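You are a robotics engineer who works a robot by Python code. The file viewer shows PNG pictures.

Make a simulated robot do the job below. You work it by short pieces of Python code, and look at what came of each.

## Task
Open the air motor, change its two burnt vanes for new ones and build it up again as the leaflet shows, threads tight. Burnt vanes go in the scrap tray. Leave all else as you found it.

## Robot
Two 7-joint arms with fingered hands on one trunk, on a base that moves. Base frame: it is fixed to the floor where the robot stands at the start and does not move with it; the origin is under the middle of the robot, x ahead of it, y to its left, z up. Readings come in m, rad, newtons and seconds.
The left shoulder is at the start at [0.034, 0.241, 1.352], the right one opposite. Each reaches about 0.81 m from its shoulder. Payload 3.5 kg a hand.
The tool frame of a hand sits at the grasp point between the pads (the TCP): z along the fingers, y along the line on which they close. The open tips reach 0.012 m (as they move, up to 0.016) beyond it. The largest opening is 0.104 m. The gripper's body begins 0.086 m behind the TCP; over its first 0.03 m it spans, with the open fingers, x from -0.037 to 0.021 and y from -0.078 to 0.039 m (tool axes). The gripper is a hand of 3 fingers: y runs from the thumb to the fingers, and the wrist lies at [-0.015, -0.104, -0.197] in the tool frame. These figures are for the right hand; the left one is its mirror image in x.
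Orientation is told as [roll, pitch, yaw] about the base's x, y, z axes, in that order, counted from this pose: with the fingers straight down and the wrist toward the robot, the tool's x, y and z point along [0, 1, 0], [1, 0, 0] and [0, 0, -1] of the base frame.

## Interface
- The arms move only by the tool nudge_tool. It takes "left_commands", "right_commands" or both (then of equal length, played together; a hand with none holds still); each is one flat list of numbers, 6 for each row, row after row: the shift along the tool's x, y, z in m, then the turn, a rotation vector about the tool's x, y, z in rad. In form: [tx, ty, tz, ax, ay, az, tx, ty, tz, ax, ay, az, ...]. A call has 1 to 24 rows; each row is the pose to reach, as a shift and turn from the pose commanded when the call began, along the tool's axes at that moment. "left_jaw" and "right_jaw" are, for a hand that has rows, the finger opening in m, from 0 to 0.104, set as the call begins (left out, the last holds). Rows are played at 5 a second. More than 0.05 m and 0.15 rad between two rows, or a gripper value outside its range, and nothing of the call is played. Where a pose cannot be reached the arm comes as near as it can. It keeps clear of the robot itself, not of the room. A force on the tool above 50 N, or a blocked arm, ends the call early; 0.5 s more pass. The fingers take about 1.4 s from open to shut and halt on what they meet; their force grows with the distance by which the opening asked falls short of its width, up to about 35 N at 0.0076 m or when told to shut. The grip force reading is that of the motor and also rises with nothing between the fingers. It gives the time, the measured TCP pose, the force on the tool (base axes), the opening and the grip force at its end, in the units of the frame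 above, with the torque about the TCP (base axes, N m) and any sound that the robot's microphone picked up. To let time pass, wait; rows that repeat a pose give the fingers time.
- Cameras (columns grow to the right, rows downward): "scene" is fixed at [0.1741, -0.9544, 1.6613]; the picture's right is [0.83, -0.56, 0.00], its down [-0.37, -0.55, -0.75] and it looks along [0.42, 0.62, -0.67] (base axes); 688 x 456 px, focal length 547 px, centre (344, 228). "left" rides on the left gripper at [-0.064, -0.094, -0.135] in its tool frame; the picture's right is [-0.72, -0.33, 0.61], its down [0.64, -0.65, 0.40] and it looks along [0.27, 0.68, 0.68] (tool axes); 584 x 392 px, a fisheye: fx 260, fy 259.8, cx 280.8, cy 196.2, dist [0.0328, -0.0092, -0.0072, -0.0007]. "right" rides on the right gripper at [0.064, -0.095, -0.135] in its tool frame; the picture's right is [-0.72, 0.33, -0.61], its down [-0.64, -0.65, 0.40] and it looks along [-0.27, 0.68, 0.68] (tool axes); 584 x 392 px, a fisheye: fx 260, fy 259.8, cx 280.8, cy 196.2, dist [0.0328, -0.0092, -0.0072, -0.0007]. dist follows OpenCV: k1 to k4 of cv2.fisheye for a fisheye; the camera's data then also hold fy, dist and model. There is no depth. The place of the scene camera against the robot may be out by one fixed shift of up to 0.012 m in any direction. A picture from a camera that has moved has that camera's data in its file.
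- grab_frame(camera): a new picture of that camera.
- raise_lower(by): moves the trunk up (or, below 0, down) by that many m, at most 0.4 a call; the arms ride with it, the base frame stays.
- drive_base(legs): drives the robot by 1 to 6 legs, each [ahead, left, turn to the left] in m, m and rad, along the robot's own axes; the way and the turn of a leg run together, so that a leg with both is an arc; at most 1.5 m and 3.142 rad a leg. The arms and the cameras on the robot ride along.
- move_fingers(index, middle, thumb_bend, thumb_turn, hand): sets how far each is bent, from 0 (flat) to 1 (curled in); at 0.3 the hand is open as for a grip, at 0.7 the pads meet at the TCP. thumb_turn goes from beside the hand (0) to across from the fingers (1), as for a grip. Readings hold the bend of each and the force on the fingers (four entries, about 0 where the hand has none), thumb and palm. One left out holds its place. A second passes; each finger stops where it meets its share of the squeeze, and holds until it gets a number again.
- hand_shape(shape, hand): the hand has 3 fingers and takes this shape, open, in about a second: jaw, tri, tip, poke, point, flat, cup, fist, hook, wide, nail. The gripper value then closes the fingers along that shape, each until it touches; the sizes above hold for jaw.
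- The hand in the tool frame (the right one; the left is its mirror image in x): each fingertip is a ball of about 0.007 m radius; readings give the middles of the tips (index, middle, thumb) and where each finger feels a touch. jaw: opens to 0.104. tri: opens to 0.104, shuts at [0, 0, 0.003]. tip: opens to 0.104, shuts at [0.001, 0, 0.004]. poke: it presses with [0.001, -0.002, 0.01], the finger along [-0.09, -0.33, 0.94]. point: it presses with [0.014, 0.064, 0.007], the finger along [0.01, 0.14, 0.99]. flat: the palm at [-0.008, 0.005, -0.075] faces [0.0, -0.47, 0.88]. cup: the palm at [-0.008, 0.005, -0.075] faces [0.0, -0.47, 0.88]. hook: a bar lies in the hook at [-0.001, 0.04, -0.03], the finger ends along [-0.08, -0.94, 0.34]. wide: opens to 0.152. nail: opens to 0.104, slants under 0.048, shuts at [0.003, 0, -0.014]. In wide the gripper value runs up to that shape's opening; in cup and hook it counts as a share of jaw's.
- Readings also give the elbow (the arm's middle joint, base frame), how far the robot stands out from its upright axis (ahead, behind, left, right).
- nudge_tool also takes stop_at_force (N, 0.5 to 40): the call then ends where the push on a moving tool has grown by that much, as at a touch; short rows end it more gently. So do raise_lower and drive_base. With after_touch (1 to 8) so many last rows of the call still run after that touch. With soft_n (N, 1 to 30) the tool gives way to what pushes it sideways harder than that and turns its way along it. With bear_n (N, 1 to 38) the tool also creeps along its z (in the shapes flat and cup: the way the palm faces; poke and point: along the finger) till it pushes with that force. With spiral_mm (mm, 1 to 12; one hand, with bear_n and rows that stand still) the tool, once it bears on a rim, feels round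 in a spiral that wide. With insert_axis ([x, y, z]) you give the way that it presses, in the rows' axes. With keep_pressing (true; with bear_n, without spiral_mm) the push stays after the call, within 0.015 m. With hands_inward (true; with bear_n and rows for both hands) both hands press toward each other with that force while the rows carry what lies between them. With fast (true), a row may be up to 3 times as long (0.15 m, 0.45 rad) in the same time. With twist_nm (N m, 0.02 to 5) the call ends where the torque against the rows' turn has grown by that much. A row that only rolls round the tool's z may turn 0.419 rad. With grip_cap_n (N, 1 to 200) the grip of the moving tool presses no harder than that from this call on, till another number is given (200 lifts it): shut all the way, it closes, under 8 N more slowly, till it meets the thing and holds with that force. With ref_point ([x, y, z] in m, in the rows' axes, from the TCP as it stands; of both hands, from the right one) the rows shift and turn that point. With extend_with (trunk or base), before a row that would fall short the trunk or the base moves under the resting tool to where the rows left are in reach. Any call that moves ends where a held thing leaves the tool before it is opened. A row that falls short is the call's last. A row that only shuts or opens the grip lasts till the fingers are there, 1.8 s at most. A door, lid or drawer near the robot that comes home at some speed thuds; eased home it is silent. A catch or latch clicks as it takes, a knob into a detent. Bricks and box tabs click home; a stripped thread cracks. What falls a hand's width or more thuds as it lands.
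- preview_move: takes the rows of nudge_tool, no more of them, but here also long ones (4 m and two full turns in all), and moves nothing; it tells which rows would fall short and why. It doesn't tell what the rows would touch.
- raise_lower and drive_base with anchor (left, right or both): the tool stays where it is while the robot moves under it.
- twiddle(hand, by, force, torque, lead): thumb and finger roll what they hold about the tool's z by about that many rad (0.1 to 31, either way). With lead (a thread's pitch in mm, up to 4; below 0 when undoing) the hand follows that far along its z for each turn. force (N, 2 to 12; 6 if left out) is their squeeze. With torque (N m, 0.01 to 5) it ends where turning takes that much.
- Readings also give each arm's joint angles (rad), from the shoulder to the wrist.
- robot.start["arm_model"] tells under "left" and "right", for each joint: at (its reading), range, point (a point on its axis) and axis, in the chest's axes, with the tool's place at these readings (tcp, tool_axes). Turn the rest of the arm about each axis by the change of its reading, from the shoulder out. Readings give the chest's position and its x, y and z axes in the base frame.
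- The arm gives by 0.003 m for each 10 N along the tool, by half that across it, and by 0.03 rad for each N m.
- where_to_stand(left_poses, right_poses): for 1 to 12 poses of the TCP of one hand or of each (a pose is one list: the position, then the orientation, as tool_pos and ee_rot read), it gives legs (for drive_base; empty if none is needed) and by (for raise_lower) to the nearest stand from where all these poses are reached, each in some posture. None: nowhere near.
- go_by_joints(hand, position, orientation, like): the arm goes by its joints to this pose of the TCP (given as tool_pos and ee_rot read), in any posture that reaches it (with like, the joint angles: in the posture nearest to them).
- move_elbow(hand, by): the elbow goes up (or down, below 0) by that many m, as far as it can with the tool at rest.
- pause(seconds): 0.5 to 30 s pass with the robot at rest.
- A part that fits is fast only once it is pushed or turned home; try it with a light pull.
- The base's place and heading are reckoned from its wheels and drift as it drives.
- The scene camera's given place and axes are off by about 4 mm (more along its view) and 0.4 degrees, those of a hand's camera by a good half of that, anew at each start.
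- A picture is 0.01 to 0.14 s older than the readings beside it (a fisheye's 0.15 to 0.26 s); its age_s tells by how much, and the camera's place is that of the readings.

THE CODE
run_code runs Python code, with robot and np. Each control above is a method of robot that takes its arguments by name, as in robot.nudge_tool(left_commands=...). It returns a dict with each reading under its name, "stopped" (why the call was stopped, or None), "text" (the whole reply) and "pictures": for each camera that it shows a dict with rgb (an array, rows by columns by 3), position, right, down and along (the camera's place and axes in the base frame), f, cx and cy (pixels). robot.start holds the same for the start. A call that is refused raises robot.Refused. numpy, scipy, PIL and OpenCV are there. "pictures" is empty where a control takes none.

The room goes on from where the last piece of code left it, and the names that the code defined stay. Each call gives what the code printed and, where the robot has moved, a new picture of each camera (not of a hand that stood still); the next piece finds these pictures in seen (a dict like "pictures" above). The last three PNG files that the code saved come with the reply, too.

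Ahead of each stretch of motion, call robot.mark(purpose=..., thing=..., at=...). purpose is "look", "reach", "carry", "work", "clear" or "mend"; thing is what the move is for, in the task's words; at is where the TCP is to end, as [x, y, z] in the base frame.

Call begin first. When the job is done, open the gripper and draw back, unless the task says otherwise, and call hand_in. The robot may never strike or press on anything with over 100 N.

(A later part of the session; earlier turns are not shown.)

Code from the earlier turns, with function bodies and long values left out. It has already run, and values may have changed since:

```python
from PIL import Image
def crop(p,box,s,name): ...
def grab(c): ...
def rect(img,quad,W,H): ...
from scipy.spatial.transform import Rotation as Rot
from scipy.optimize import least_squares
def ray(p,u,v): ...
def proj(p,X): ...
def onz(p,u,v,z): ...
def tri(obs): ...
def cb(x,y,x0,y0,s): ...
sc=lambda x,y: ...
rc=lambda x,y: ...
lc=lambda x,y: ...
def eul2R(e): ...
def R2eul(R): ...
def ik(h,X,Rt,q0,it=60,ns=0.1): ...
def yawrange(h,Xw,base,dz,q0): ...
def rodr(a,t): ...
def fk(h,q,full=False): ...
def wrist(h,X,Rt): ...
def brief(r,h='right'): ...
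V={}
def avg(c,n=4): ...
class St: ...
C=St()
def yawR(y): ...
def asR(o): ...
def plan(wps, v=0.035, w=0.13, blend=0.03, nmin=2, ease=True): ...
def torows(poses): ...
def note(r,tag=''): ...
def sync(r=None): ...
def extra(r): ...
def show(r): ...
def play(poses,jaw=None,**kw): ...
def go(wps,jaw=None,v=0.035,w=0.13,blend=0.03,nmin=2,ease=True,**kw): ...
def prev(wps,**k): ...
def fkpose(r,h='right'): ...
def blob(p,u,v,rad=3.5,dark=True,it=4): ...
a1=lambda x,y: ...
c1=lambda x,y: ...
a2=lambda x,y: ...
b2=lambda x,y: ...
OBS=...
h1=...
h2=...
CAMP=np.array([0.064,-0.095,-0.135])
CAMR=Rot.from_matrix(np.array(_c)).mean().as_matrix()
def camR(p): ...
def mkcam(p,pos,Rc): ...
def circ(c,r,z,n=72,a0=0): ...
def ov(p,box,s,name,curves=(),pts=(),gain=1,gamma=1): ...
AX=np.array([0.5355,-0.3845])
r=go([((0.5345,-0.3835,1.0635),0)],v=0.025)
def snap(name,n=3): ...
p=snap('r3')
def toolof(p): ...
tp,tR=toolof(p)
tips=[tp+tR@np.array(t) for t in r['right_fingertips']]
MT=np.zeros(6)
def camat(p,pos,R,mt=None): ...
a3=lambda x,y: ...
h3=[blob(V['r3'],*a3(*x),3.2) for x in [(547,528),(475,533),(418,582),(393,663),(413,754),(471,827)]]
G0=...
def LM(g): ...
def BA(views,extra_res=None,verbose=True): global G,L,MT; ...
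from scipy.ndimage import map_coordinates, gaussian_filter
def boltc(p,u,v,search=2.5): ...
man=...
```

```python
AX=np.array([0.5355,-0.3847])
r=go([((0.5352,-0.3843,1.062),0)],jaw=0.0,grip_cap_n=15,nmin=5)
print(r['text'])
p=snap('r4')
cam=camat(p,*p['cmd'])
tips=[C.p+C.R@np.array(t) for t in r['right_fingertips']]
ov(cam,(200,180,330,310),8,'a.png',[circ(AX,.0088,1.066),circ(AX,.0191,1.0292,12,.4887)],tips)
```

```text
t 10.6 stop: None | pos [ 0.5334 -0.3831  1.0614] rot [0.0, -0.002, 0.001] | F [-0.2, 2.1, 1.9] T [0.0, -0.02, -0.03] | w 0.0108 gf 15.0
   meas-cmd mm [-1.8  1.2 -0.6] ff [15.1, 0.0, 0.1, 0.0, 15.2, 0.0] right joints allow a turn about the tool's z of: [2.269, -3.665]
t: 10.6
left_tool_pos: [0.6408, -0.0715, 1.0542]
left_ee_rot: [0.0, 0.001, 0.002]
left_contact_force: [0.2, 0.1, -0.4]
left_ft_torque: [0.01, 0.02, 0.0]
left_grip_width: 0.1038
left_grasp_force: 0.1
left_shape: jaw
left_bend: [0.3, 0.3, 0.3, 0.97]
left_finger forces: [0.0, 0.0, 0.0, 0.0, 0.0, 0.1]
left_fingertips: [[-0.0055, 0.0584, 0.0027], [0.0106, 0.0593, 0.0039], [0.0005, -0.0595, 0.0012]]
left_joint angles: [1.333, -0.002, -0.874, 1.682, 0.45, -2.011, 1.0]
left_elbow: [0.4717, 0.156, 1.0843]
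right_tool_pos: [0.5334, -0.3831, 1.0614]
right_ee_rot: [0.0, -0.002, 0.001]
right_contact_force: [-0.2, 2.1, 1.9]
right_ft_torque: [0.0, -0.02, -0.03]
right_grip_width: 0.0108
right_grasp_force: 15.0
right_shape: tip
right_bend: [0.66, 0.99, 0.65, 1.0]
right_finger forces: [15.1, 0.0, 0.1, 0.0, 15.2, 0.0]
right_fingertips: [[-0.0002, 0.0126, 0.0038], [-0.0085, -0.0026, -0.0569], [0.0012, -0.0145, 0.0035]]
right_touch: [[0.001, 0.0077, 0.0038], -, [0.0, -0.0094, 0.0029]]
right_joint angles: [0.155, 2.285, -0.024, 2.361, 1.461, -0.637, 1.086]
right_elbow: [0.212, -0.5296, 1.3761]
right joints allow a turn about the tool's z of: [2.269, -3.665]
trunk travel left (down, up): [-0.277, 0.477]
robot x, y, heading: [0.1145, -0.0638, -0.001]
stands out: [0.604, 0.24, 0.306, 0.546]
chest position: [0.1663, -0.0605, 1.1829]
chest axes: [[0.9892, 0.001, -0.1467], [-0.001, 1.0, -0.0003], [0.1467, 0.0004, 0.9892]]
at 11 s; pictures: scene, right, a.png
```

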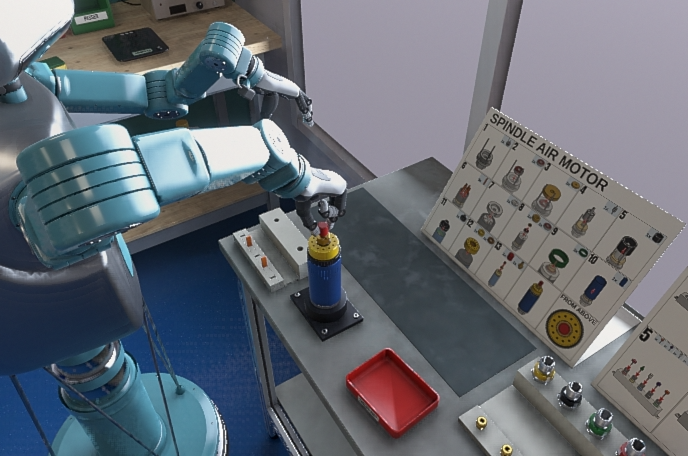

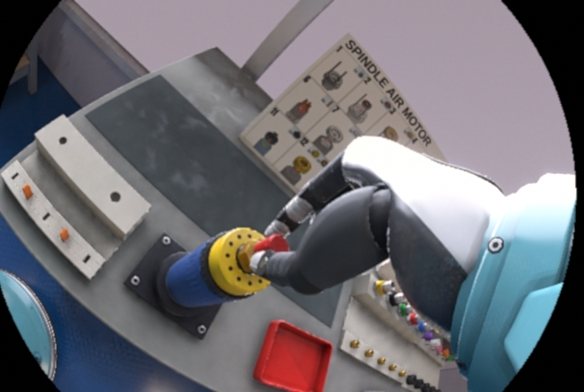

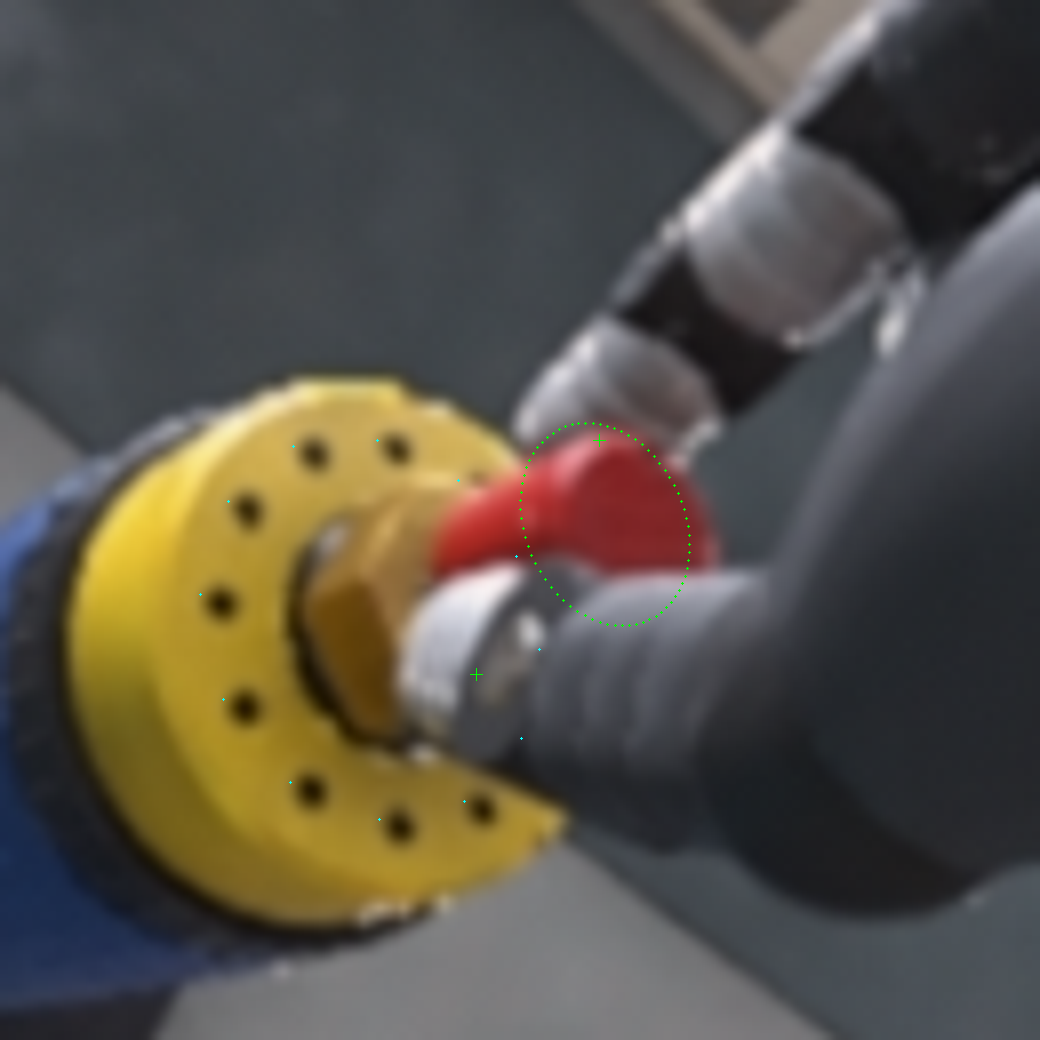

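```python
FIX=['boltA','boltB','boltC','boltD','hole1','hole2','slot1','slot3','slot5']
def detect(p,cam,keys,search=2.5):
    o={}; g=p['rgb'].astype(float).mean(2)
    for k in keys:
        u,v=proj(cam,L[k]); D=np.linalg.norm(L[k]-cam['position'])
        if not(8<u<575 and 8<v<384) or np.hypot(u-292,v-196)>285: continue
        try:
            if k.startswith('bolt'):
                uu,vv=boltc(p,u,v,search); a=np.linspace(0,6.28,12)
                ring=map_coordinates(g,[vv+2.7*.3/D*np.sin(a),uu+2.7*.3/D*np.cos(a)],order=1)
                out=map_coordinates(g,[vv+7*.3/D*np.sin(a),uu+7*.3/D*np.cos(a)],order=1)
                if np.median(ring)-np.median(out)<25: continue
            else:
                rad={'h':.0092,'s':.0085,'y':.0026}[k[0]]*260/D
                uu,vv=blob(p,u,v,rad,it=5); a=np.linspace(0,6.28,12)
                out=map_coordinates(g,[vv+rad*np.sin(a),uu+rad*np.cos(a)],order=1); c=map_coordinates(g,[[vv],[uu]],order=1)[0]
                if np.min(out)-c<20 or np.std(out)>14: continue
            if np.hypot(uu-u,vv-v)<search*1.5+.5: o[k]=(uu,vv)
        except Exception as e: pass
    return o
def loc(name,keys=None,pose=None,sig=.002,sigr=.002,quiet=False):
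    p=V[name]; keys=keys or FIX
    if pose is None:
        pose=((p['cmd'][0]+np.array(p['r']['right_tool_pos']))/2,Rot.from_matrix([p['cmd'][1],eul2R(p['r']['right_ee_rot'])]).mean().as_matrix())
    pos,R=pose; x=np.zeros(6)
    for search in(3.0,1.2):
        cam=camat(p,pos+x[:3],Rot.from_rotvec(x[3:]).as_matrix()@R)
        o=detect(p,cam,keys,search); ks=list(o)
        if not ks: print('no landmarks'); p['pose']=pose;p['cam']=cam; return pose
        X=np.array([L[k] for k in ks]); U=np.array([o[k] for k in ks])
        def res(x): return np.r_[((proj(camat(p,pos+x[:3],Rot.from_rotvec(x[3:]).as_matrix()@R),X)-U)/.2).ravel(),x[:3]/sig,x[3:]/sigr]
        s=least_squares(res,x,loss='cauchy',f_scale=2,x_scale=.001); x=s.x
    e=np.abs(s.fun[:-6]).reshape(-1,2).max(1)*.2
    OBS[name]={k:o[k] for k,ee in zip(ks,e) if ee<.9}
    p['pose']=(pos+x[:3],Rot.from_rotvec(x[3:]).as_matrix()@R); p['cam']=camat(p,*p['pose'])
    if not quiet: print(name,'vis pos',p['pose'][0],'eul',R2eul(p['pose'][1]),'vis-cmd',((p['pose'][0]-p['cmd'][0])*1000).round(1),'vis-meas',((p['pose'][0]-p['r']['right_tool_pos'])*1000).round(1),{k:round(float(ee),1) for k,ee in zip(ks,e)})
    return p['pose']
YK=['y%d'%i for i in range(12)]
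ps=loc('r4',FIX+YK)
print('axis in tool',ps[1].T@(np.r_[AX,1.058]-ps[0]))
ps=loc('r4',FIX)
print('axis in tool',ps[1].T@(np.r_[AX,1.058]-ps[0]))
```

```text
r4 vis pos [ 0.5344 -0.382   1.0625] eul [ 0.0015 -0.0017  0.0006] vis-cmd [-0.8  2.3  0.5] vis-meas [1.  1.1 1.1] {'boltA': 0.1, 'boltB': 0.2, 'boltD': 0.1, 'hole1': 0.0, 'hole2': 0.1, 'slot1': 0.2, 'slot3': 0.1, 'slot5': 0.2, 'y0': 0.1, 'y1': 0.2, 'y2': 0.1, 'y3': 0.0, 'y4': 0.1, 'y5': 0.1, 'y6': 0.0, 'y7': 0.2}
axis in tool [-0.0027  0.0011  0.0045]
r4 vis pos [ 0.5344 -0.3818  1.0627] eul [ 0.0007 -0.0011  0.0004] vis-cmd [-0.8  2.5  0.7] vis-meas [1.  1.3 1.3] {'boltA': 0.1, 'boltB': 0.2, 'boltD': 0.1, 'hole1': 0.0, 'hole2': 0.0, 'slot1': 0.2, 'slot3': 0.1, 'slot5': 0.2}
axis in tool [-0.0029  0.0011  0.0047]
at 11 s; pictures: none, as the robot has not moved
```

```python
loc('r4',FIX+YK,quiet=True)
V['r1']['r']={'right_tool_pos':[0.476,-0.4866,1.0151],'right_ee_rot':[-0.002,-0.002,0.001]}
V['r2']['r']={'right_tool_pos':[0.532,-0.38,1.1075],'right_ee_rot':[-0.002,0,0]}
for v in('r1','r2','r3','r4'):
    V[v]['cmd0']=V[v]['cmd']
    print(v,'cam-meas',(toolof(V[v])[0]-V[v]['r']['right_tool_pos'])*1000,R2eul(toolof(V[v])[1])*1000,V[v]['r']['right_ee_rot'])
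def BA(views,src='cam',extra_res=None,verbose=True,sig=.0004,sigr=.001):
    global G,MT,L
    keys=list(G0); n=len(keys)
    pri={v:{'cam':lambda:toolof(V[v]),'cmd':lambda:V[v]['cmd'],'meas':lambda:(np.array(V[v]['r']['right_tool_pos']),eul2R(V[v]['r']['right_ee_rot']))}[src]() for v in views}
    def unpack(x): return dict(zip(keys,x[:n])),x[n:n+6],x[n+6:].reshape(-1,6)
    UU={v:np.array(list(OBS[v].values())) for v in views}
    def res(x):
        g,mt,d=unpack(x); Lm=LM(g); o=[mt[:3]/.003,mt[3:]/.005]; ps={}
        for v,dd in zip(views,d):
            pos,R=pri[v]; ps[v]=(pos+dd[:3],Rot.from_rotvec(dd[3:]).as_matrix()@R); cam=camat(V[v],*ps[v],mt)
            o.append(((proj(cam,np.array([Lm[k] for k in OBS[v]]))-UU[v])/.15).ravel())
            o+= [dd[:3]/sig,dd[3:]/sigr]
        if extra_res: o.append(extra_res(g,mt,ps))
        return np.concatenate(o)
    s=least_squares(res,np.r_[[G0[k] for k in keys],np.zeros(6+6*len(views))],loss='soft_l1',f_scale=2,x_scale=.001)
    G,MT,d=unpack(s.x); L=LM(G)
    for v,dd in zip(views,d):
        pos,R=pri[v]; V[v]['pose']=(pos+dd[:3],Rot.from_rotvec(dd[3:]).as_matrix()@R); V[v]['cam']=camat(V[v],*V[v]['pose'])
        e=np.array([proj(V[v]['cam'],L[k])-OBS[v][k] for k in OBS[v]])
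        if verbose: print(v,(dd*1000).round(1),'rms',np.sqrt((e**2).mean()).round(2),'n',len(e),'worst',list(OBS[v])[np.abs(e).max(1).argmax()],np.abs(e).max().round(2))
    print(src,'cost',round(s.cost,1),{k:round(float(x),4) for k,x in G.items()}); print('mount',(MT*1000).round(1))
for s_ in('cmd','meas','cam'): BA(['r1','r2','r3','r4'],s_)
```

```text
r1 cam-meas [1.6286 0.3978 2.2655] [-3.4138 -3.6349  0.6107] [-0.002, -0.002, 0.001]
r2 cam-meas [0.5638 0.4186 2.4971] [-2.7318 -1.2801 -0.1353] [-0.002, 0, 0]
r3 cam-meas [0.4204 0.2796 1.9541] [-2.5709 -1.988   2.3748] [0.0, 0.0, 0.001]
r4 cam-meas [1.7181 0.3929 0.4986] [-0.852  -2.5637  1.1307] [0.0, -0.002, 0.001]
r1 [-0.2 -0.3  0.4 -0.6 -0.3  0.4] rms 0.11 n 16 worst y5 0.31
r2 [ 1.  -0.8 -0.4 -2.5  0.6 -0.4] rms 0.09 n 16 worst boltB 0.22
r3 [-0.   0.1 -0.2  1.   0.1 -0.3] rms 0.07 n 14 worst boltA 0.19
r4 [-0.4  1.8  0.2  1.3 -0.5  0.3] rms 0.09 n 16 worst boltB 0.2
cmd cost 38.7 {'bx': 0.5367, 'by': -0.3849, 'bz': 0.8632, 'ba': -0.0371, 'bw': 0.0344, 'bl': 0.0525, 'h1x': 0.5666, 'h1y': -0.1436, 'h2x': 0.5624, 'h2y': -0.2496, 'hz': 0.89, 'sx': 0.4884, 'sy': -0.1967, 'sz': 0.8683, 'sa': -0.0393, 'sd': 0.0363, 'ax': 0.5355, 'ay': -0.3855, 'yz': 1.0295, 'yr': 0.019, 'ya': 0.4874}
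mount [ 0.1  0.   0.1  1.9  5.9 -3.7]
r1 [-0.3  0.1  0.2  0.  -0.   0.4] rms 0.1 n 16 worst y5 0.28
r2 [-0.4  0.   0.1 -0.3  0.9  0.1] rms 0.07 n 16 worst boltD 0.18
r3 [ 0.4 -1.5  0.   0.2 -0.6 -0.5] rms 0.06 n 14 worst boltA 0.17
r4 [ 0.3  0.8 -0.3 -0.1 -0.2  0.2] rms 0.09 n 16 worst boltB 0.18
meas cost 28.3 {'bx': 0.5345, 'by': -0.3843, 'bz': 0.8625, 'ba': -0.0311, 'bw': 0.0343, 'bl': 0.0524, 'h1x': 0.5627, 'h1y': -0.1437, 'h2x': 0.5593, 'h2y': -0.2493, 'hz': 0.8894, 'sx': 0.4852, 'sy': -0.197, 'sz': 0.8678, 'sa': -0.0334, 'sd': 0.0362, 'ax': 0.5338, 'ay': -0.3847, 'yz': 1.0285, 'yr': 0.019, 'ya': 0.4942}
mount [-0.   0.   0.   2.   0.8 -8.3]
r1 [-0.5  0.1 -0.1 -0.2  0.2  0.8] rms 0.1 n 16 worst y5 0.27
r2 [-0.1  0.1 -0.5 -1.3  0.6  0.3] rms 0.07 n 16 worst boltD 0.16
r3 [ 1.  -1.3  0.   0.9 -0.5 -1.5] rms 0.07 n 14 worst boltA 0.19
r4 [-0.2  0.6  0.6  0.3 -0.2  0.4] rms 0.09 n 16 worst boltB 0.23
cam cost 33.6 {'bx': 0.5357, 'by': -0.3836, 'bz': 0.8647, 'ba': -0.0277, 'bw': 0.0342, 'bl': 0.0523, 'h1x': 0.5631, 'h1y': -0.1433, 'h2x': 0.56, 'h2y': -0.2487, 'hz': 0.8914, 'sx': 0.4859, 'sy': -0.1967, 'sz': 0.8699, 'sa': -0.0299, 'sd': 0.0361, 'ax': 0.5349, 'ay': -0.3837, 'yz': 1.0305, 'yr': 0.0189, 'ya': 0.4977}
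mount [  0.1   0.1  -0.    3.4  -1.  -10.3]
at 11 s; pictures: none, as the robot has not moved
```

```python
BA(['r1','r2','r3','r4'],'meas',sig=.0008,sigr=.0015,verbose=False)
robot.mark(purpose='work',thing='red dust cap: pull it off',at=[0.535,-0.384,1.092])
r=go([(C.p+[0,0,0.03],None)],v=0.006,stop_at_force=14)
print(r['right_fingertips'],r.get('right_touch'))
p=snap('r5'); loc('r5',FIX+YK)
ov(p['cam'],(170,180,330,320),7,'a.png')
```

```text
meas cost 21.7 {'bx': 0.5344, 'by': -0.3847, 'bz': 0.8624, 'ba': -0.034, 'bw': 0.0343, 'bl': 0.0524, 'h1x': 0.5634, 'h1y': -0.1441, 'h2x': 0.5596, 'h2y': -0.2497, 'hz': 0.8893, 'sx': 0.4857, 'sy': -0.1971, 'sz': 0.8678, 'sa': -0.0364, 'sd': 0.0362, 'ax': 0.5337, 'ay': -0.385, 'yz': 1.0285, 'yr': 0.019, 'ya': 0.4913}
mount [-0.   0.  -0.   0.1  2.1 -6.4]
t 12.5 stop: None | pos [ 0.5356 -0.3845  1.0909] rot [-0.002, -0.002, 0.001] | F [-0.1, 0.6, -0.4] T [-0.01, 0.01, -0.03] | w 0.0085 gf 6.9
   meas-cmd mm [ 0.4 -0.2 -1.1] ff [6.2, 0.0, 0.1, 0.1, 6.5, 0.0] right joints allow a turn about the tool's z of: [2.269, -3.665] / heard: pop
[[0.0008, 0.0107, 0.005], [-0.0088, -0.0019, -0.0588], [-0.0002, -0.015, 0.0033]] [[-0.0015, 0.0067, 0.0038], None, [-0.0014, -0.0087, 0.0029]]
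r5 vis pos [ 0.5345 -0.3844  1.0898] eul [ 0.0004 -0.0015  0.0009] vis-cmd [-0.7 -0.1 -2.2] vis-meas [-1.1  0.1 -1.1] {'boltA': 0.2, 'boltB': 0.1, 'boltD': 0.0, 'hole1': 0.0, 'hole2': 0.0, 'slot1': 0.0, 'slot3': 0.0, 'slot5': 0.1, 'y0': 0.0, 'y1': 0.1, 'y2': 0.1, 'y3': 0.1, 'y4': 0.1, 'y5': 0.1, 'y6': 0.1, 'y7': 0.1, 'y8': 0.2}
at 12 s; pictures: scene, right, a.png
```

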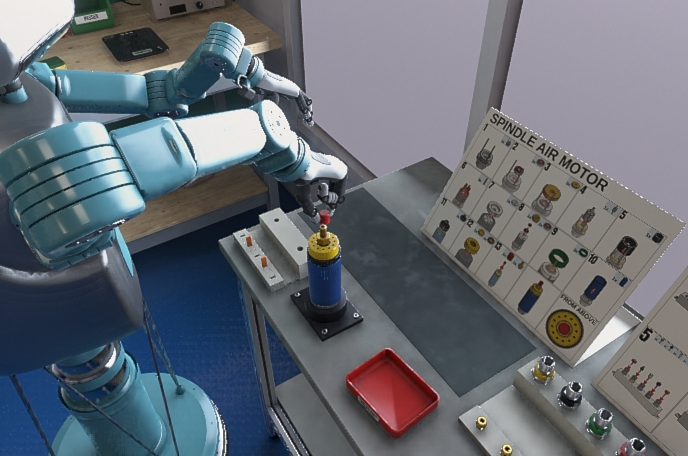

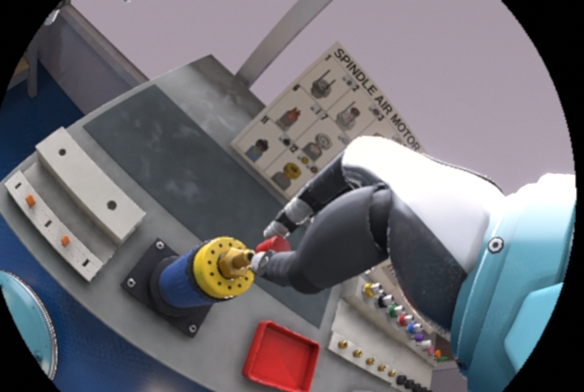

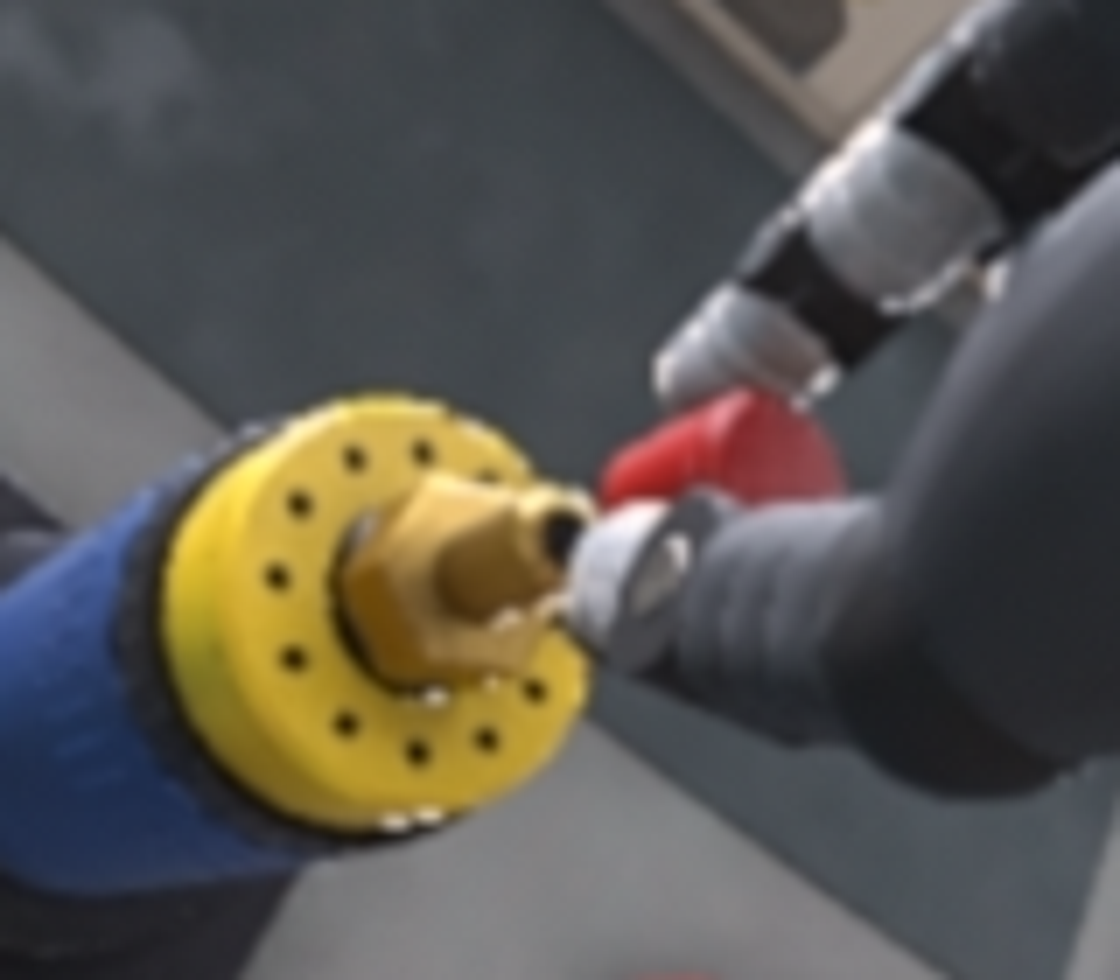

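```python
AX=np.array([G['ax'],G['ay']])
def armpts(q,r=None):
    r=r or C.last; A=np.array(r['chest axes']).T; c=np.array(r['chest position'])
    X,Rt,ax,pt=fk('right',q,True); pt=pt@A.T+c; X=A@X+c; Rt=A@Rt
    sp=[(pt[3]+(pt[5]-pt[3])*t,.05) for t in np.linspace(0,1,8)]+[(pt[6],.042)]
    sp+=[(X+Rt@np.array(a),rr) for a,rr in[((0.064,-0.095,-0.135),.028),((-.008,-.02,-.105),.036),((-.008,-.055,-.11),.032),((-.01,-.05,-.14),.04),((0,-.04,-.06),.02),((0,.035,-.06),.02)]]
    return sp,pt[3]
OBST={'motor':[AX,0.03,1.066]}
def clear(q,skip=()):
    sp,el=armpts(q); best=(9,None,None)
    for k,(c,rad,top) in OBST.items():
        if k in skip: continue
        for i,(x,rr) in enumerate(sp):
            d=np.hypot(max(0,np.linalg.norm(x[:2]-c)-rad),max(0,x[2]-top))-rr
            if d<best[0]: best=(round(d,3),k,i)
    return best
def simpath(poses,q=None,skip=()):
    r=C.last; A=np.array(r['chest axes']).T; c=np.array(r['chest position']); q=np.array(r['right_joint angles'] if q is None else q); worst=(9,);em=0
    for p,R in poses:
        q,e=ik('right',A.T@(p-c),A.T@R,q,25,ns=0.1); em=max(em,e); worst=min(worst,clear(q,skip),key=lambda a:a[0])
    return q,em,worst
for X,y in[((0.67,-0.245),-0.3),((0.67,-0.245),0),((0.56,-0.197),0),((0.67,-0.5),0.5),((0.67,-0.5),0.2),((0.67,-0.58),0.),((0.75,-0.5),0),((0.75,-0.3),0),((0.75,-0.38),0)]:
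    wp=[((X[0],X[1],1.08),y),((X[0],X[1],0.87),y)]
    q,e,w=simpath(plan(wp)); print(X,y,q.round(2),round(e,4),w,armpts(q)[1].round(2)); prev(wp)
print(onz(V['r5']['cam'],83,123,0.853),onz(V['r5']['cam'],211,59,0.853))
print(tri([(V['r1']['cam'],)+c1(487,153),(V['r2']['cam'],)+b2(511,134)]))
```

```text
(0.67, -0.245) -0.3 [-1.13  2.55  0.84  1.83  0.89 -1.04  1.94] 0.0496 (np.float64(0.025), 'motor', 5) [ 0.44 -0.45  1.24]
14 rows: right hand would fall short: row 12, 13, 14 (row 12: joint 1, 2 at its end (1 is at the shoulder); short by 0.005 m and 0.0 rad; another posture of the arm reaches the last pose; with extend_with the robot looks for a place from which the rows are in reach)
right fingertips at the last pose, as now bent (base frame): [[0.68, -0.247, 0.864], [0.665, -0.253, 0.928], [0.655, -0.241, 0.866]]
(0.67, -0.245) 0 [-1.13  2.55  0.78  1.84  0.82 -0.81  1.71] 0.0091 (np.float64(0.011), 'motor', 5) [ 0.44 -0.45  1.24]
14 rows: every row is in reach
right fingertips at the last pose, as now bent (base frame): [[0.68, -0.244, 0.864], [0.667, -0.254, 0.928], [0.654, -0.245, 0.866]]
(0.56, -0.197) 0 [-1.13  2.55  0.83  2.24  0.65 -1.15  2.04] 0.0286 (np.float64(0.056), 'motor', 4) [ 0.44 -0.45  1.24]
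13 rows: right hand would fall short: row 13 (row 13: joint 1, 2 at its end (1 is at the shoulder); short by 0.011 m and 0.0 rad; another posture of the arm reaches the last pose; with extend_with the robot looks for a place from which the rows are in reach)
right fingertips at the last pose, as now bent (base frame): [[0.57, -0.196, 0.863], [0.557, -0.206, 0.927], [0.544, -0.197, 0.865]]
(0.67, -0.5) 0.5 [-1.13  2.05  0.71  1.34  2.4  -0.48 -0.8 ] 0.0 (np.float64(0.049), 'motor', 9) [ 0.34 -0.56  1.2 ]
13 rows: every row is in reach
right fingertips at the last pose, as now bent (base frame): [[0.678, -0.494, 0.864], [0.671, -0.509, 0.928], [0.656, -0.507, 0.866]]
(0.67, -0.5) 0.2 [-0.96  2.1   0.46  1.5   1.91 -0.27  0.02] 0.0 (np.float64(0.019), 'motor', 9) [ 0.34 -0.56  1.23]
13 rows: every row is in reach
right fingertips at the last pose, as now bent (base frame): [[0.679, -0.497, 0.864], [0.669, -0.509, 0.928], [0.654, -0.503, 0.866]]
(0.67, -0.58) 0.0 [-1.    2.04  0.48  1.33  2.02 -0.31 -0.05] 0.0 (np.float64(0.064), 'motor', 13) [ 0.33 -0.56  1.22]
15 rows: every row is in reach
right fingertips at the last pose, as now bent (base frame): [[0.68, -0.579, 0.864], [0.667, -0.589, 0.928], [0.654, -0.58, 0.866]]
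(0.75, -0.5) 0 [-1.13  2.34  0.57  1.15  2.04 -0.32  0.17] 0.0203 (np.float64(0.064), 'motor', 13) [ 0.41 -0.51  1.22]
15 rows: every row is in reach
right fingertips at the last pose, as now bent (base frame): [[0.76, -0.499, 0.864], [0.747, -0.509, 0.928], [0.734, -0.5, 0.866]]
(0.75, -0.3) 0 [-1.13  2.55  0.74  1.45  1.12 -0.55  1.32] 0.0388 (np.float64(0.017), 'motor', 5) [ 0.44 -0.45  1.23]
15 rows: right hand would fall short: row 14, 15 (row 14: joint 1, 2 at its end (1 is at the shoulder); short by 0.009 m and 0.0 rad; another posture of the arm reaches the last pose; with extend_with the robot looks for a place from which the rows are in reach)
right fingertips at the last pose, as now bent (base frame): [[0.76, -0.299, 0.864], [0.747, -0.309, 0.928], [0.734, -0.3, 0.866]]
(0.75, -0.38) 0 [-1.12  2.49  0.62  1.39  1.29 -0.4   1.08] 0.0 (np.float64(0.007), 'motor', 5) [ 0.43 -0.47  1.23]
14 rows: every row is in reach
right fingertips at the last pose, as now bent (base frame): [[0.76, -0.379, 0.864], [0.747, -0.389, 0.928], [0.734, -0.38, 0.866]]
[ 0.6376 -0.1059  0.853 ] [ 1.0182 -0.125   0.853 ]
(array([ 0.6378, -0.1051,  0.8452]), [array([ 0., -0.]), array([-0.,  0.])])
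at 12 s; pictures: scene
```

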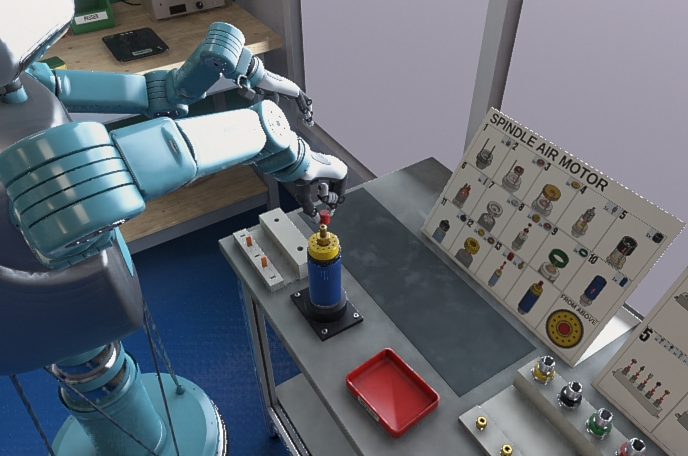

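```python
def tcam(p): return camat(p,np.zeros(3),np.eye(3))
def side(ims,name):
    W=sum(i.width for i in ims);H=max(i.height for i in ims); o=Image.new('RGB',(W,H)); x=0
    for i in ims: o.paste(i,(x,0)); x+=i.width
    o.save(name)
def at(name,X): 
    pos,R=V[name]['pose']; return R.T@(np.array(X)-pos)
for v in('r3','r4'): print(v,at(v,np.r_[AX,1.065]))
ims=[]
for v,c in(('r3',at('r3',np.r_[AX,1.065])),('r4',at('r4',np.r_[AX,1.065])),('r5',at('r4',np.r_[AX,1.065]))):
    ims.append(ov(tcam(V[v]),(240,215,300,280),10,None,[circ(c,.0086,c[2]),circ(c,.0086,c[2]+.0175)]))
side(ims,'a.png')
for y in(0,0.3): prev([((0.561,-0.197,1.0),y),((0.561,-0.197,0.90),y)])
```

```text
r3 [-0.0016 -0.     -0.0032]
r4 [-0.0026 -0.0001 -0.004 ]
11 rows: every row is in reach
right fingertips at the last pose, as now bent (base frame): [[0.571, -0.196, 0.893], [0.558, -0.206, 0.957], [0.545, -0.197, 0.895]]
11 rows: every row is in reach
right fingertips at the last pose, as now bent (base frame): [[0.57, -0.193, 0.893], [0.561, -0.206, 0.957], [0.546, -0.201, 0.895]]
at 12 s; pictures: scene, a.png
```

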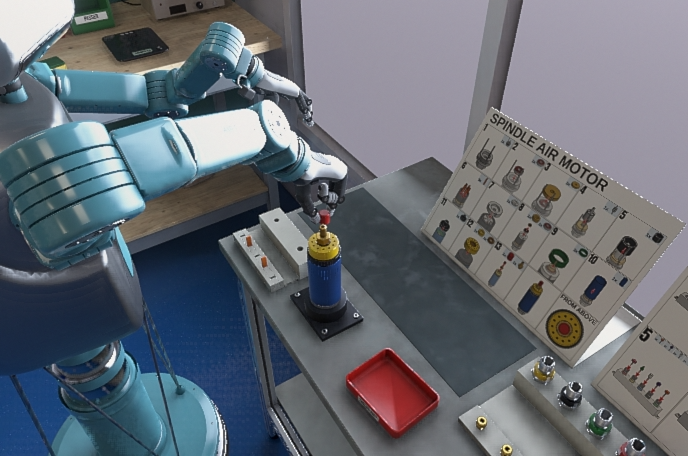

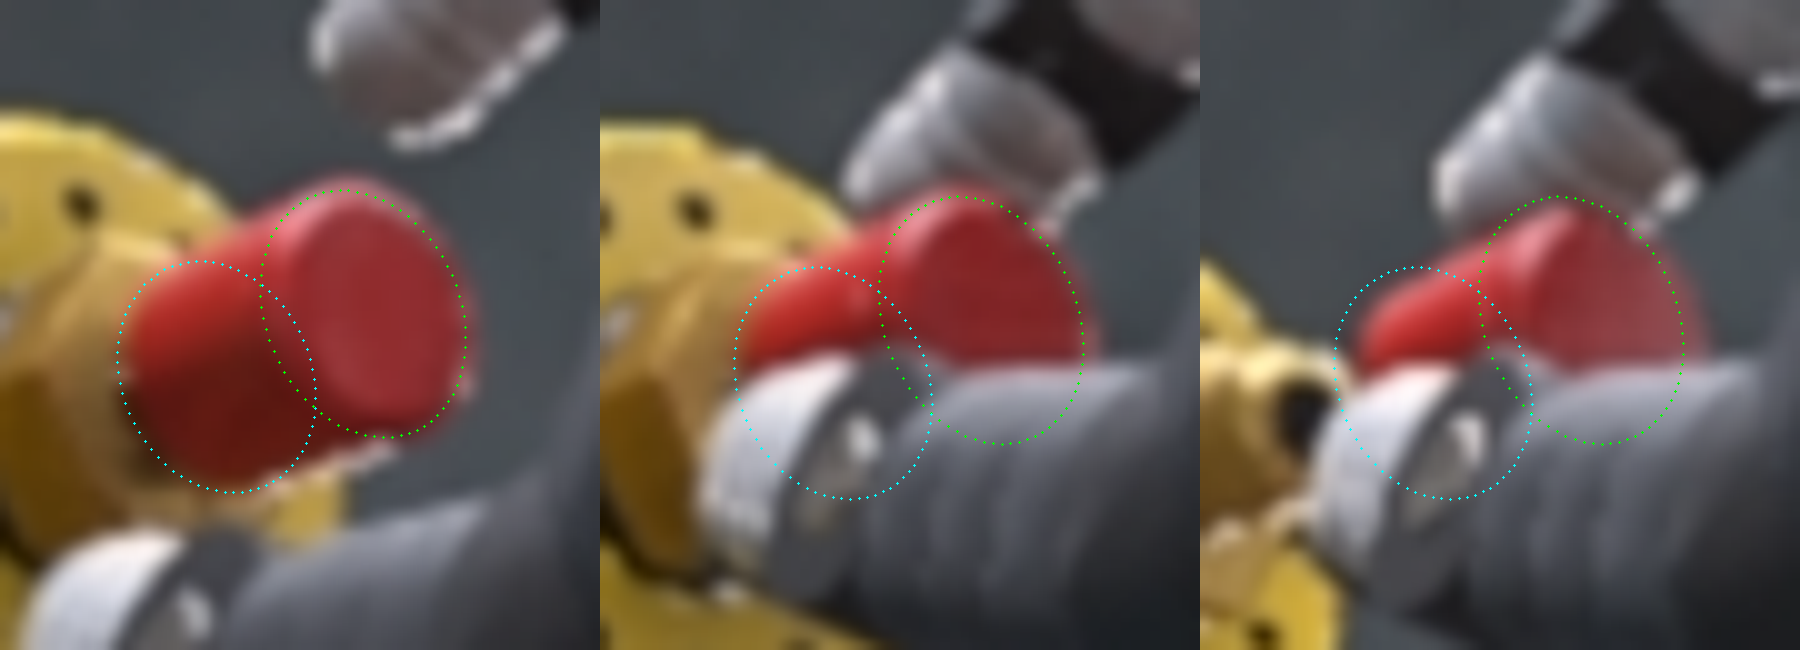

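```python
robot.mark(purpose='carry',thing='red dust cap to the top of the parts rack',at=[0.561,-0.190,0.902])
wp=[((0.55,-0.27,1.075),0.15),((0.561,-0.19,0.97),0.3),((0.561,-0.19,0.911),0.3)]
print(simpath(plan(wp)))
r=go(wp,blend=0.06)
p=snap('r6'); loc('r6',FIX)
r=go([((0.561,-0.19,0.897),0.3)],v=0.003,stop_at_force=2,ease=False)
print(r['right_fingertips'],r.get('right_touch'))
p=snap('r7'); loc('r7',FIX)
ov(p['cam'],(170,180,330,320),7,'a.png')
```

```text
(array([-1.0056,  2.504 ,  0.8089,  2.2783,  0.7114, -0.9111,  1.7164]), np.float64(3.628078197147925e-05), (np.float64(0.063), 'motor', 13))
t 15.0 stop: None | pos [ 0.562  -0.1909  0.9083] rot [-0.004, 0.002, 0.298] | F [1.1, 0.7, 0.7] T [0.0, -0.02, 0.01] | w 0.0103 gf 7.3
   meas-cmd mm [ 1.  -0.9 -2.7] ff [6.0, 0.0, 0.0, 0.1, 6.4, 0.0] right joints allow a turn about the tool's z of: [0.349, -0.698]
r6 vis pos [ 0.5607 -0.1888  0.9107] eul [-0.0017  0.0013  0.3007] vis-cmd [-0.3  1.2 -0.3] vis-meas [-1.3  2.1  2.4] {'boltD': 0.1, 'hole1': 0.2, 'hole2': 0.1, 'slot1': 0.1, 'slot3': 0.2}
t 16.2 stop: stopped in row 4 (right hand): the force on the tool changed by as much as was asked; the commanded pose now lies on the row's line, as far along as the tool got | pos [ 0.5607 -0.191   0.9044] rot [-0.004, 0.0, 0.298] | F [1.0, -1.2, 1.1] T [-0.05, 0.02, -0.02] | w 0.0104 gf 7.8
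   meas-cmd mm [0. 0. 0.] ff [7.7, 0.0, 0.0, 0.0, 7.1, 0.0] right joints allow a turn about the tool's z of: [0.349, -0.698] / stopped in row 4 (right hand): the force on the tool changed by as much as was asked; the commanded pose now lies on the row's line, as far along as the tool got
[[0.0012, 0.0101, 0.004], [-0.0088, -0.0019, -0.0588], [0.0013, -0.0148, 0.0034]] [[0.0005, 0.0083, 0.0051], None, [-0.0007, -0.0086, 0.0034]]
r7 vis pos [ 0.5602 -0.1897  0.9034] eul [-0.0024 -0.0001  0.2996] vis-cmd [-0.5  1.3 -1. ] vis-meas [-0.5  1.3 -1. ] {'boltD': 0.1, 'hole1': 0.1, 'hole2': 0.0, 'slot1': 0.1, 'slot3': 0.2}
at 16 s; pictures: scene, right, a.png
```

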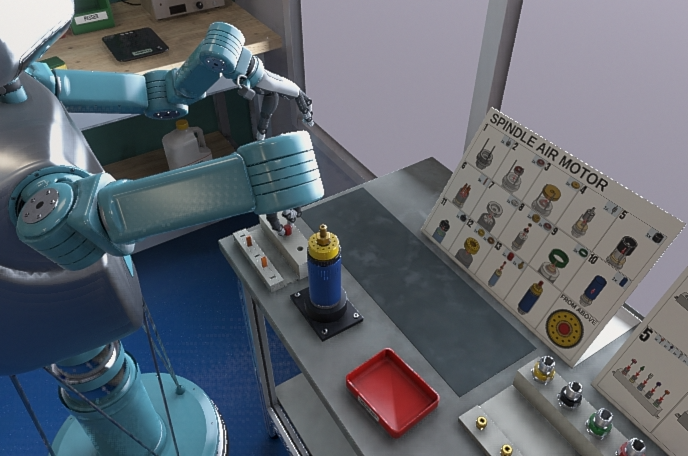

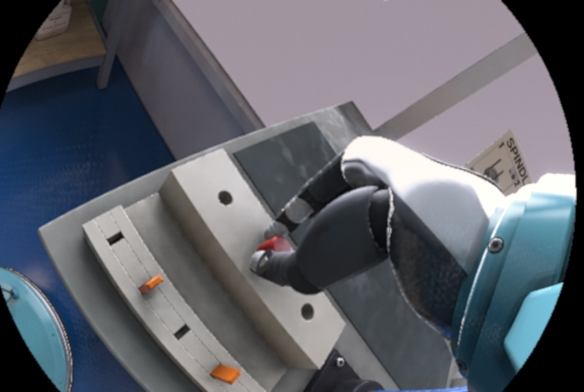

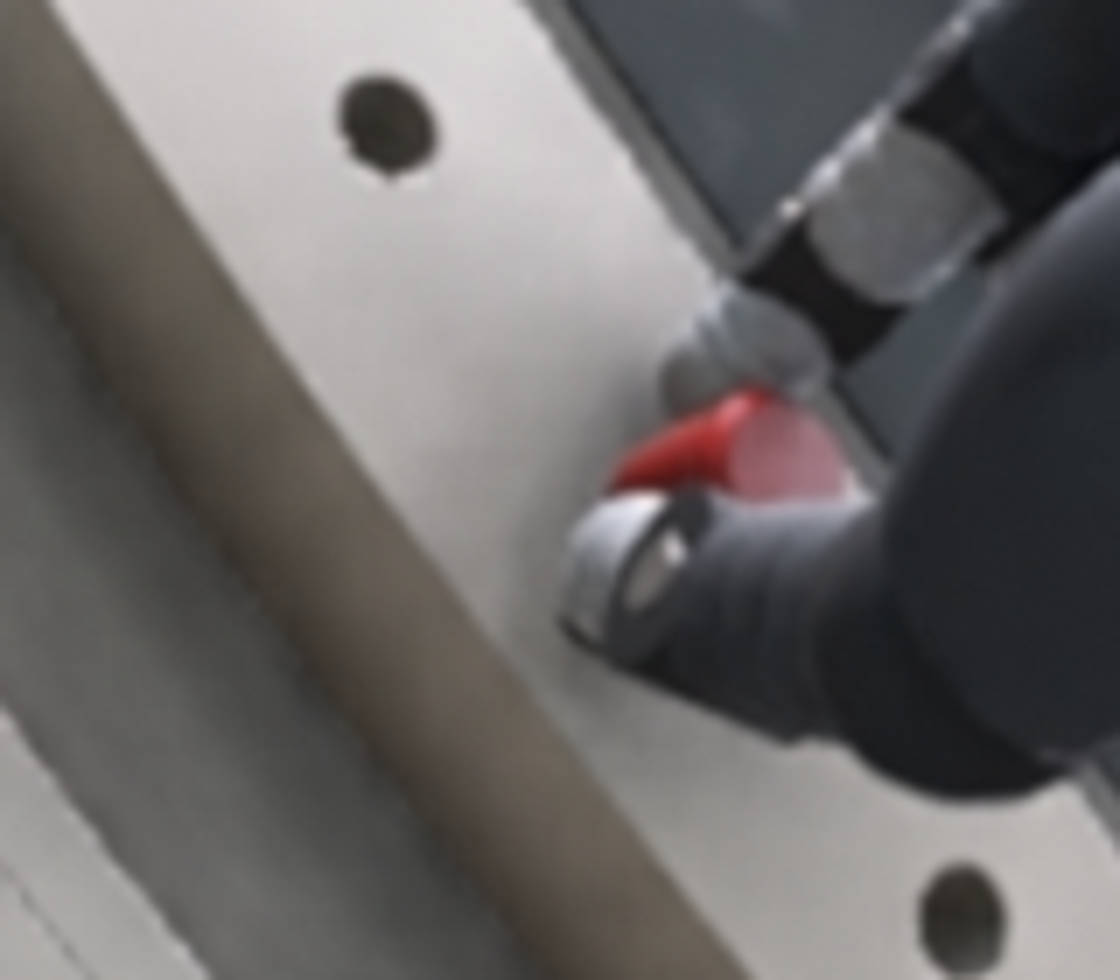

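```python
BA(['r1','r2','r3','r4','r5','r6','r7'],'meas',sig=.0009,sigr=.0015)
AX=np.array([G['ax'],G['ay']])
def hexpts(c,R,z,a0,n=6,m=8):
    P_=circ(c,R,z,n,a0); return np.concatenate([np.linspace(P_[i],P_[i+1],m,endpoint=False) for i in range(n)])
a5=lambda x,y:cb(x,y,170,180,7)
for z in(1.040,1.042,1.044):
    o=[onz(V['r5']['cam'],*a5(*x),z)[:2]-AX for x in[(432,476),(383,570),(425,657),(520,664)]]+[onz(V['r1']['cam'],*a1(*x),z)[:2]-AX for x in[(628,201),(650,262),(735,301),(776,268)]]
    print(z,[(round(np.hypot(*d)*1000,1),round(np.degrees(np.arctan2(d[1],d[0])))) for d in o])
```

```text
r1 [-0.5  0.2  0.4 -0.3 -0.5  0.4] rms 0.1 n 16 worst y5 0.28
r2 [-0.1 -0.   0.2 -1.1  1.  -0.4] rms 0.07 n 16 worst boltD 0.18
r3 [ 0.9 -1.8  0.  -0.2 -0.4 -0.8] rms 0.07 n 14 worst slot5 0.19
r4 [ 0.7  0.5 -0.3 -0.6 -0.2 -0.1] rms 0.09 n 16 worst boltB 0.17
r5 [-0.8 -0.  -1.   1.6  0.3 -0.3] rms 0.07 n 17 worst boltA 0.17
r6 [-0.5  0.8  2.3 -0.1  0.1  1. ] rms 0.05 n 5 worst slot3 0.09
r7 [ 0.3 -0.1 -1.   0.4 -0.2  0.3] rms 0.05 n 5 worst slot3 0.08
meas cost 33.2 {'bx': 0.5366, 'by': -0.3854, 'bz': 0.8632, 'ba': -0.0363, 'bw': 0.0342, 'bl': 0.0523, 'h1x': 0.5662, 'h1y': -0.1452, 'h2x': 0.5623, 'h2y': -0.2506, 'hz': 0.8896, 'sx': 0.4886, 'sy': -0.1978, 'sz': 0.8677, 'sa': -0.0388, 'sd': 0.0361, 'ax': 0.5361, 'ay': -0.3855, 'yz': 1.0287, 'yr': 0.019, 'ya': 0.4886}
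mount [ 0.1  2.3 -0.  -1.7  3.8 -5.4]
1.04 [(np.float64(13.1), 48), (np.float64(10.6), 119), (np.float64(10.9), -179), (np.float64(11.9), -112), (np.float64(11.2), 102), (np.float64(9.6), 173), (np.float64(11.0), -106), (np.float64(14.3), -46)]
1.042 [(np.float64(12.8), 54), (np.float64(11.6), 122), (np.float64(11.8), 177), (np.float64(11.6), -118), (np.float64(11.3), 117), (np.float64(12.1), 178), (np.float64(12.5), -118), (np.float64(12.8), -57)]
1.044 [(np.float64(12.7), 59), (np.float64(12.6), 124), (np.float64(12.8), 174), (np.float64(11.4), -124), (np.float64(12.1), 130), (np.float64(14.7), -179), (np.float64(14.3), -126), (np.float64(11.9), -70)]
at 16 s; pictures: none, as the robot has not moved
```

```python
TOUCH=[('r4',(-0.001,.0015),(-0.0009,.0004))]
def xres(g,mt,ps):
    o=[]
    for v,(x,sx),(y,sy) in TOUCH:
        if v in ps:
            t=ps[v][1].T@(np.array([g['ax'],g['ay'],ps[v][0][2]])-ps[v][0]); o+=[(t[0]-x)/sx,(t[1]-y)/sy]
    return np.array(o)
VIEWS=['r1','r2','r3','r4','r5','r6','r7']
BA(VIEWS,'meas',xres,sig=.0009,sigr=.0015,verbose=False); AX=np.array([G['ax'],G['ay']])
def hold(n): return [(C.p.copy(),C.R.copy())]*n
robot.mark(purpose='clear',thing='red dust cap',at=[0.561,-0.191,0.93])
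r=play(hold(2)+plan([(C.p+[0,0,0.025],None)],v=0.02,ease=False),jaw=0.04)
p=snap('r8'); loc('r8',FIX); ov(p['cam'],(170,180,330,320),7,'a.png')
robot.mark(purpose='reach',thing='brass inlet nipple',at=[AX[0],AX[1],1.0415])
wp=[((0.555,-0.23,1.06),0.3),((AX[0],AX[1]+0.03,1.10),0.45),((AX[0],AX[1],1.09),0.49),((AX[0],AX[1],1.052),0.49)]
print(simpath(plan(wp)))
r=go(wp,blend=0.04)
p=snap('r9'); loc('r9',FIX+YK); print(at('r9',np.r_[AX,1.0365]))
ov(p['cam'],(170,180,330,320),7,'b.png',[hexpts(AX,.0122,1.042,-0.035)])
```

```text
meas cost 33.9 {'bx': 0.5336, 'by': -0.3841, 'bz': 0.8641, 'ba': -0.036, 'bw': 0.0341, 'bl': 0.0521, 'h1x': 0.5631, 'h1y': -0.1446, 'h2x': 0.5592, 'h2y': -0.2497, 'hz': 0.8904, 'sx': 0.4857, 'sy': -0.1971, 'sz': 0.8685, 'sa': -0.0385, 'sd': 0.036, 'ax': 0.5332, 'ay': -0.3841, 'yz': 1.0291, 'yr': 0.0189, 'ya': 0.4891}
mount [ 1.4 -0.2 -0.1 -2.   3.6 -5.9]
t 18.4 stop: None | pos [ 0.5587 -0.1898  0.9285] rot [-0.004, 0.0, 0.298] | F [-0.4, -0.2, 0.2] T [0.0, -0.02, -0.02] | w 0.0411 gf 0.1
   meas-cmd mm [-2.   1.2 -0.9] ff [0.0, 0.1, 0.0, 0.1, 0.1, 0.0] right joints allow a turn about the tool's z of: [0.349, -0.524]
r8 vis pos [ 0.5593 -0.1897  0.922 ] eul [-0.0034 -0.0002  0.2987] vis-cmd [-1.4  1.3 -7.4] vis-meas [ 0.6  0.1 -6.5] {'boltD': 0.1, 'hole1': 0.1, 'slot1': 0.1, 'slot3': 0.2}
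(array([-0.203 ,  1.6229,  0.584 ,  2.2313,  1.6132, -1.0928,  0.2333]), np.float64(1.0639524599915752e-06), (np.float64(0.026), 'motor', 14))
t 21.0 stop: None | pos [ 0.5328 -0.3828  1.0523] rot [0.004, -0.008, 0.491] | F [-0.2, -0.7, 0.2] T [-0.01, 0.0, -0.01] | w 0.0416 gf 0.1
   meas-cmd mm [-0.4  1.3  0.3] ff [0.0, 0.1, 0.1, 0.1, 0.0, 0.0] right joints allow a turn about the tool's z of: [2.618, -3.316]
r9 vis pos [ 0.5337 -0.3835  1.0516] eul [ 0.0021 -0.0024  0.4916] vis-cmd [ 0.5  0.6 -0.4] vis-meas [ 0.9 -0.7 -0.7] {'boltA': 0.1, 'boltB': 0.0, 'boltC': 0.1, 'boltD': 0.0, 'hole1': 0.0, 'hole2': 0.1, 'slot1': 0.2, 'slot3': 0.2, 'slot5': 0.1, 'y1': 0.1, 'y2': 0.1, 'y3': 0.1, 'y4': 0.0, 'y5': 0.1}
[-0.0003 -0.0008  0.0151]
at 21 s; pictures: scene, right, a.png, b.png
```

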